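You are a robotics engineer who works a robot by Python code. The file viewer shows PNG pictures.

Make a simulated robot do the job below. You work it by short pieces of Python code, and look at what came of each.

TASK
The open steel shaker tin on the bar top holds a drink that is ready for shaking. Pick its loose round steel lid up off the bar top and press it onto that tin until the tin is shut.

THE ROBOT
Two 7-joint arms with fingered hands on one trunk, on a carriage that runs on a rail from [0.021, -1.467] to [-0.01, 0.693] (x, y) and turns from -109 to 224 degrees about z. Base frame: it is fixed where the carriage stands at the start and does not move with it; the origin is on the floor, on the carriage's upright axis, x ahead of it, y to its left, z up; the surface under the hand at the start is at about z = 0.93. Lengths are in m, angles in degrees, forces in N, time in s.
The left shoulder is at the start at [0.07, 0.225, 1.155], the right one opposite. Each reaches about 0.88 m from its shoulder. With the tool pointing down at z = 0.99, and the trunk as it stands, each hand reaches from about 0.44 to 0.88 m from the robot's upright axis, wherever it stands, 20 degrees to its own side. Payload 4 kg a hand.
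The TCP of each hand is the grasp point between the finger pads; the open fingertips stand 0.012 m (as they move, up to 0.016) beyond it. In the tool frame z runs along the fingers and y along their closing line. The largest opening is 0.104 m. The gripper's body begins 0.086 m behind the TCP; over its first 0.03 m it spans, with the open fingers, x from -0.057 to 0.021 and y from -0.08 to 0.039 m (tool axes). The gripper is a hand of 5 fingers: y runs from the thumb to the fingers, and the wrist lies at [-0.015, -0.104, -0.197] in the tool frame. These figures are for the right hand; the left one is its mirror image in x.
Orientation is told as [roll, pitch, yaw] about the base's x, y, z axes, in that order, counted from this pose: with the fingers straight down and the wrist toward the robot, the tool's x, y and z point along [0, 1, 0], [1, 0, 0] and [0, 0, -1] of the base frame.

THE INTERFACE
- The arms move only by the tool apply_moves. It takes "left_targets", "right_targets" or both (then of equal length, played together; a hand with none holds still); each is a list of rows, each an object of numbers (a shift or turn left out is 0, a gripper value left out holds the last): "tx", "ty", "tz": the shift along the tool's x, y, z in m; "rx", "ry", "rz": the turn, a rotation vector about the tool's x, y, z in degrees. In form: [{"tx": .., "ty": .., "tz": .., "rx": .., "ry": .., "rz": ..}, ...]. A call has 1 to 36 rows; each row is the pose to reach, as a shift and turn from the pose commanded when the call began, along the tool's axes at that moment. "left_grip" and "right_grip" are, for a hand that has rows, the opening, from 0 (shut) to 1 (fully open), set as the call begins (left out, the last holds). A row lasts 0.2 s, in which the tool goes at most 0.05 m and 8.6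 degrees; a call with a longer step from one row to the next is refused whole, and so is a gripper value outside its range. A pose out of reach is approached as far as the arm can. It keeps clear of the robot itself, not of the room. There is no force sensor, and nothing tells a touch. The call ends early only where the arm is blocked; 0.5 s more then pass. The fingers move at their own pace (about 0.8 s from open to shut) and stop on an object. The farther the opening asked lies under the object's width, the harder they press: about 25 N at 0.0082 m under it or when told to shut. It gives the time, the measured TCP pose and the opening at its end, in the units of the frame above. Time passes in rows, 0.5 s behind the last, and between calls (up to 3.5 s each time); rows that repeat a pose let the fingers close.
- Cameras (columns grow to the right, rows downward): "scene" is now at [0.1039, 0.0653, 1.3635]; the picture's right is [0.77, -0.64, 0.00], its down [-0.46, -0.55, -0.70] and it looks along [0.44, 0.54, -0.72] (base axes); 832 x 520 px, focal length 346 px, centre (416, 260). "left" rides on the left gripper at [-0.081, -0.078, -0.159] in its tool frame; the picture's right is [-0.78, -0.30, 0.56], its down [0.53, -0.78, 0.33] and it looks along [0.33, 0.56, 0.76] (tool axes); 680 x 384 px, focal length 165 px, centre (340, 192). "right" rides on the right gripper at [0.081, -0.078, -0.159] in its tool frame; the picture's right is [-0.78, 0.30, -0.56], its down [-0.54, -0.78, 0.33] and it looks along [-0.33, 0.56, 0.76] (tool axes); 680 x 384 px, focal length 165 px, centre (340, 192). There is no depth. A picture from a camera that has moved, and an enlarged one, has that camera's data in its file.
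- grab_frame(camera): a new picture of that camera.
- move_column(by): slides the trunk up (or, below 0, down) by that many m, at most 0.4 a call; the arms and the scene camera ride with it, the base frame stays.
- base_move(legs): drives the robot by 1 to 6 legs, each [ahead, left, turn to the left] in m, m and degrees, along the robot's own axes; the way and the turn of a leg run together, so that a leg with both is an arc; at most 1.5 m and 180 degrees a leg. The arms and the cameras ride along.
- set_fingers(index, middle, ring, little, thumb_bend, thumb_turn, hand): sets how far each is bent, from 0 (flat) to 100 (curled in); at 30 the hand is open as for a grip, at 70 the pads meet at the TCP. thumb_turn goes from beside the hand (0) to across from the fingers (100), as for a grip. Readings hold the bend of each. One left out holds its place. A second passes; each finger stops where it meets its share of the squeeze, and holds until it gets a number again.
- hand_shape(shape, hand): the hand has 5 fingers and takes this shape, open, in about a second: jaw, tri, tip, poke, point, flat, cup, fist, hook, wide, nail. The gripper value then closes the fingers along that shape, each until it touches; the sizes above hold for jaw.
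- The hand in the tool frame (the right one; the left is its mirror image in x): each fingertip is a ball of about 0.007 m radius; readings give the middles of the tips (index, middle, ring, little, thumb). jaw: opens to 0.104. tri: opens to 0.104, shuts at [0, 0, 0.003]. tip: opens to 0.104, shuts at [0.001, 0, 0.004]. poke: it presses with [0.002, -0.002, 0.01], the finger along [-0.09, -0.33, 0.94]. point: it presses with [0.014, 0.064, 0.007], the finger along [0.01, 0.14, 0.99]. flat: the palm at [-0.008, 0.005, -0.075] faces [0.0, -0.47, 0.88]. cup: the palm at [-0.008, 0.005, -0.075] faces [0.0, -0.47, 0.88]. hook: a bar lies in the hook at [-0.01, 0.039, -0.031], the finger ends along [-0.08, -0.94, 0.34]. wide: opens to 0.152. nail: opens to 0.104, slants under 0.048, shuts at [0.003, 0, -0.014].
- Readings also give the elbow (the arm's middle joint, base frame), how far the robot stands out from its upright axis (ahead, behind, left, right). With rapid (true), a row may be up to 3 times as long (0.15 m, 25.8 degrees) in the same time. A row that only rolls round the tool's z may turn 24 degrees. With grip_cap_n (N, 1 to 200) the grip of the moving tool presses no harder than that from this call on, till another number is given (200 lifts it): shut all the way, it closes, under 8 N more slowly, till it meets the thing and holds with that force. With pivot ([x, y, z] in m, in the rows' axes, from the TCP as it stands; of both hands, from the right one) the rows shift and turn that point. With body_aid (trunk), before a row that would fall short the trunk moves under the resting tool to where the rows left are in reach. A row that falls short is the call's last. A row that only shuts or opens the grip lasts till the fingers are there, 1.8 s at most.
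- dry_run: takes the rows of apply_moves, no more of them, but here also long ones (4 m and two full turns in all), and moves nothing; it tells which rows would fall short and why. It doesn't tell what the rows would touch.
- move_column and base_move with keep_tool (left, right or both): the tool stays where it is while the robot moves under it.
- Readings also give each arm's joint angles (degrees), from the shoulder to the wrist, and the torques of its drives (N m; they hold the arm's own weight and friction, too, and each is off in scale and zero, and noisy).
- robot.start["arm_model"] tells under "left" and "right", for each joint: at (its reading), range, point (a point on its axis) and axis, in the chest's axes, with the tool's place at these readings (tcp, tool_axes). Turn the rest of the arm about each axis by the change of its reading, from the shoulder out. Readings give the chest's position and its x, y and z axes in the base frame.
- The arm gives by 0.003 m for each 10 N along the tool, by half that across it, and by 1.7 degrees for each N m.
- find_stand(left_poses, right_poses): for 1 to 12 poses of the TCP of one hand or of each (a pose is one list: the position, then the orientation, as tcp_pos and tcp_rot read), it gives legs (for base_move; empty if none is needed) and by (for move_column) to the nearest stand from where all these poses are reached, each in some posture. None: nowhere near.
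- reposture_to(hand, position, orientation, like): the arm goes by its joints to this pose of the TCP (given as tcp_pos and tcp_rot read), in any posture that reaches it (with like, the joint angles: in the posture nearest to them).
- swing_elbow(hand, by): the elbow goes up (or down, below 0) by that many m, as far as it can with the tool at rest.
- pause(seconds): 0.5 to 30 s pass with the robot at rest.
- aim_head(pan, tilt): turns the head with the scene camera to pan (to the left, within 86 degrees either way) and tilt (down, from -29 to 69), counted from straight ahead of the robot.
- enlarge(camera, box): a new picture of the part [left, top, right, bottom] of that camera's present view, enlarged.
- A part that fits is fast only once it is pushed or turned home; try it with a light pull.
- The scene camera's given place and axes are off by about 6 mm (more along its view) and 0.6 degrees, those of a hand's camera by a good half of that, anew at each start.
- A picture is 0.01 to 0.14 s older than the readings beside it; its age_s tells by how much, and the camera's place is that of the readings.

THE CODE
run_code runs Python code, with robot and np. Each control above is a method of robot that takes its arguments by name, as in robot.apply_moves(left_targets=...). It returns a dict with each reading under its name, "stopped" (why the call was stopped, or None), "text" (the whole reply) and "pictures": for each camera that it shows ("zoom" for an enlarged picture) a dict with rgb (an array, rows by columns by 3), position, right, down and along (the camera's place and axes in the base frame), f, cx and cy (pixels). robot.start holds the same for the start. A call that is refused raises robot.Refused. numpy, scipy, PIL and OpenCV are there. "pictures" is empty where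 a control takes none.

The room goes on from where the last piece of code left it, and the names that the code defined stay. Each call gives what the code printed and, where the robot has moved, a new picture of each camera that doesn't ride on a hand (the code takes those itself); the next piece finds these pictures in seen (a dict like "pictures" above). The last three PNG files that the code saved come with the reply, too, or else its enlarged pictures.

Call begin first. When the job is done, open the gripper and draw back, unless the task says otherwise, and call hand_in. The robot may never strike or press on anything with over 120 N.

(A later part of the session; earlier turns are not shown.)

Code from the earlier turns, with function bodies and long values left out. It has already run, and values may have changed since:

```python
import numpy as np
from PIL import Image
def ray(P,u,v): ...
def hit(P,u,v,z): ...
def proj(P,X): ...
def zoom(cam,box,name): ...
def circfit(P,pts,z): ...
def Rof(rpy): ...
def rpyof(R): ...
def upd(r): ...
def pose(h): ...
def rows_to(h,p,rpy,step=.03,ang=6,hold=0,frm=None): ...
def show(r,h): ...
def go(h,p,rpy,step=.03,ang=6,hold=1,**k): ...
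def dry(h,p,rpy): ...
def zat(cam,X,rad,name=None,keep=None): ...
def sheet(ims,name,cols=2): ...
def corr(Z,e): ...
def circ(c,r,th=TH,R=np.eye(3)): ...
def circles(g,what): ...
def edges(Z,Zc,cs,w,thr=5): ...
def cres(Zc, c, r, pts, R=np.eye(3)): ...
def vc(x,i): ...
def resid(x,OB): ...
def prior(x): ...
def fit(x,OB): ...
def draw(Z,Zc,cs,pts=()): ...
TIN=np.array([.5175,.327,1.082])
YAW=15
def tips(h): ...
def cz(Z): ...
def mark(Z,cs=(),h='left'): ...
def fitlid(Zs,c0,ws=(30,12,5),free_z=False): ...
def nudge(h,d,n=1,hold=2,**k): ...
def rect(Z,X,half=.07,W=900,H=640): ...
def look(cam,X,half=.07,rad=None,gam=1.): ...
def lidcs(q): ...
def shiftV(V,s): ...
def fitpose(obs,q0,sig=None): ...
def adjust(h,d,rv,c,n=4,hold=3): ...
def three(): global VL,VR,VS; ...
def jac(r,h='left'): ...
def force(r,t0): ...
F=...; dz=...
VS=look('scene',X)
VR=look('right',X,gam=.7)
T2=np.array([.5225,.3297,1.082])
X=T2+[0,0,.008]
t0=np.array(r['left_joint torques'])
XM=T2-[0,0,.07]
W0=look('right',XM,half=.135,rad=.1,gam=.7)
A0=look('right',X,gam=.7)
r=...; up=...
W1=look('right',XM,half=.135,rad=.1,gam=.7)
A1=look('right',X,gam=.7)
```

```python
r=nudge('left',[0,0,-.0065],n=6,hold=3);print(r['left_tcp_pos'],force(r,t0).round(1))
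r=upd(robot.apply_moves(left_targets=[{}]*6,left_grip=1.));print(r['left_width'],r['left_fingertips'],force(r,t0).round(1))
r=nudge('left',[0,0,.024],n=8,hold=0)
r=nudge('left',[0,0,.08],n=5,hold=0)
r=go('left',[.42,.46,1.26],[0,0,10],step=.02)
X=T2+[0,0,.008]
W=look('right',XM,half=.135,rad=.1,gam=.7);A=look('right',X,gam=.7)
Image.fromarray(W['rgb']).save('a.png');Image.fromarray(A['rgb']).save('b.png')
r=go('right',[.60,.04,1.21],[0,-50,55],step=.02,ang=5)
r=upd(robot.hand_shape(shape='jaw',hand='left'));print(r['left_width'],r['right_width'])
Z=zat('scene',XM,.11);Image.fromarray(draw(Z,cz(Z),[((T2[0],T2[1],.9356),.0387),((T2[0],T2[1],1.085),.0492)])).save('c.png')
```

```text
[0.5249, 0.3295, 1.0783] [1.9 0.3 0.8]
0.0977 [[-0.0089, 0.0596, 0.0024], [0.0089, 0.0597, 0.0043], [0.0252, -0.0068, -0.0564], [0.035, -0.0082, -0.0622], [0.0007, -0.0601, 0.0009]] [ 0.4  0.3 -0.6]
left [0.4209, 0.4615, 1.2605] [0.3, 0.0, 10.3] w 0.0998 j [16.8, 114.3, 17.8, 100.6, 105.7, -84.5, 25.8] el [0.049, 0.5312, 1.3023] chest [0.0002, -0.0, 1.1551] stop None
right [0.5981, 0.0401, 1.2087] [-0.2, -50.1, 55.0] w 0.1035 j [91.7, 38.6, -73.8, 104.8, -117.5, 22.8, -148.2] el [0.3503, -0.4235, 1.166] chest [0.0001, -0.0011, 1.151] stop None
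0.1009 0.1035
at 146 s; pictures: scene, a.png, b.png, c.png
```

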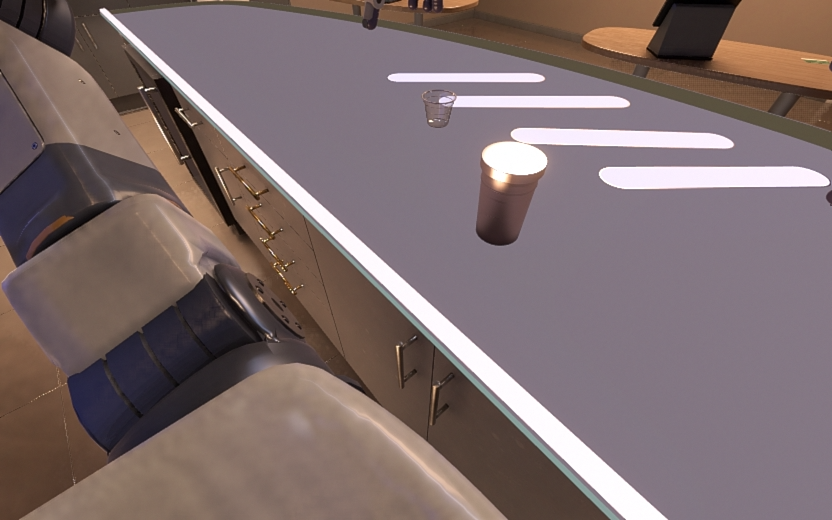

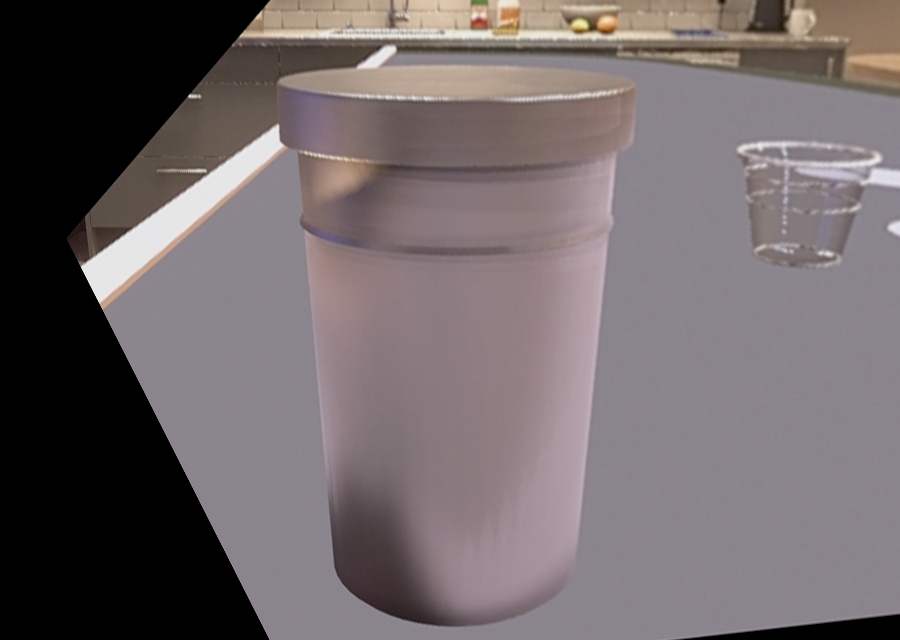

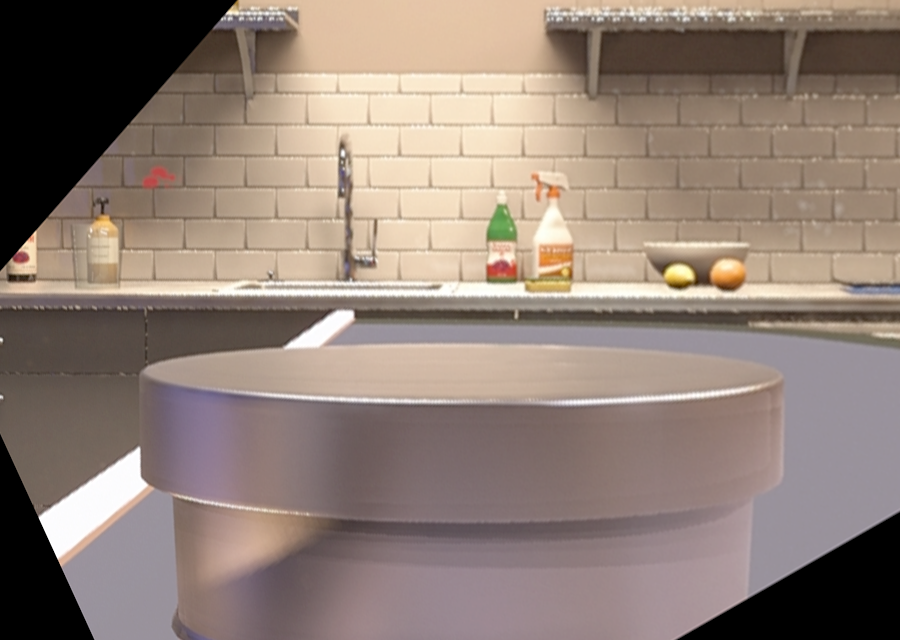

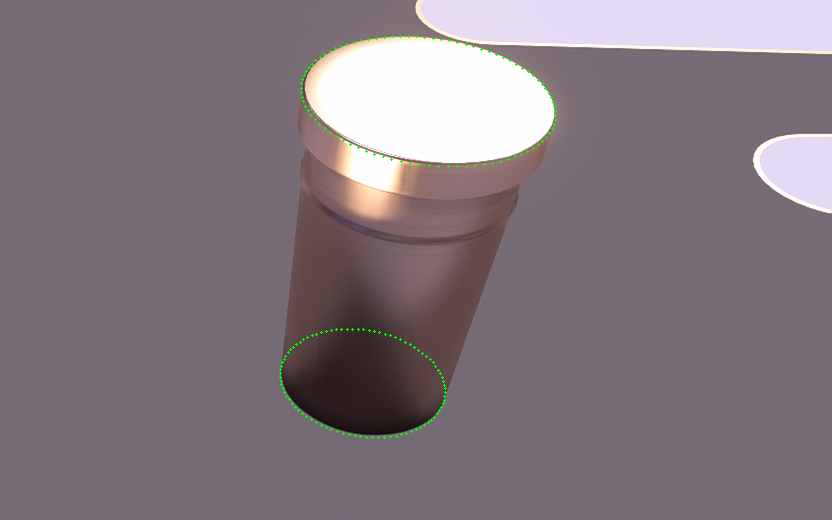

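Request:
hand_in()

```text
Handed in.
```

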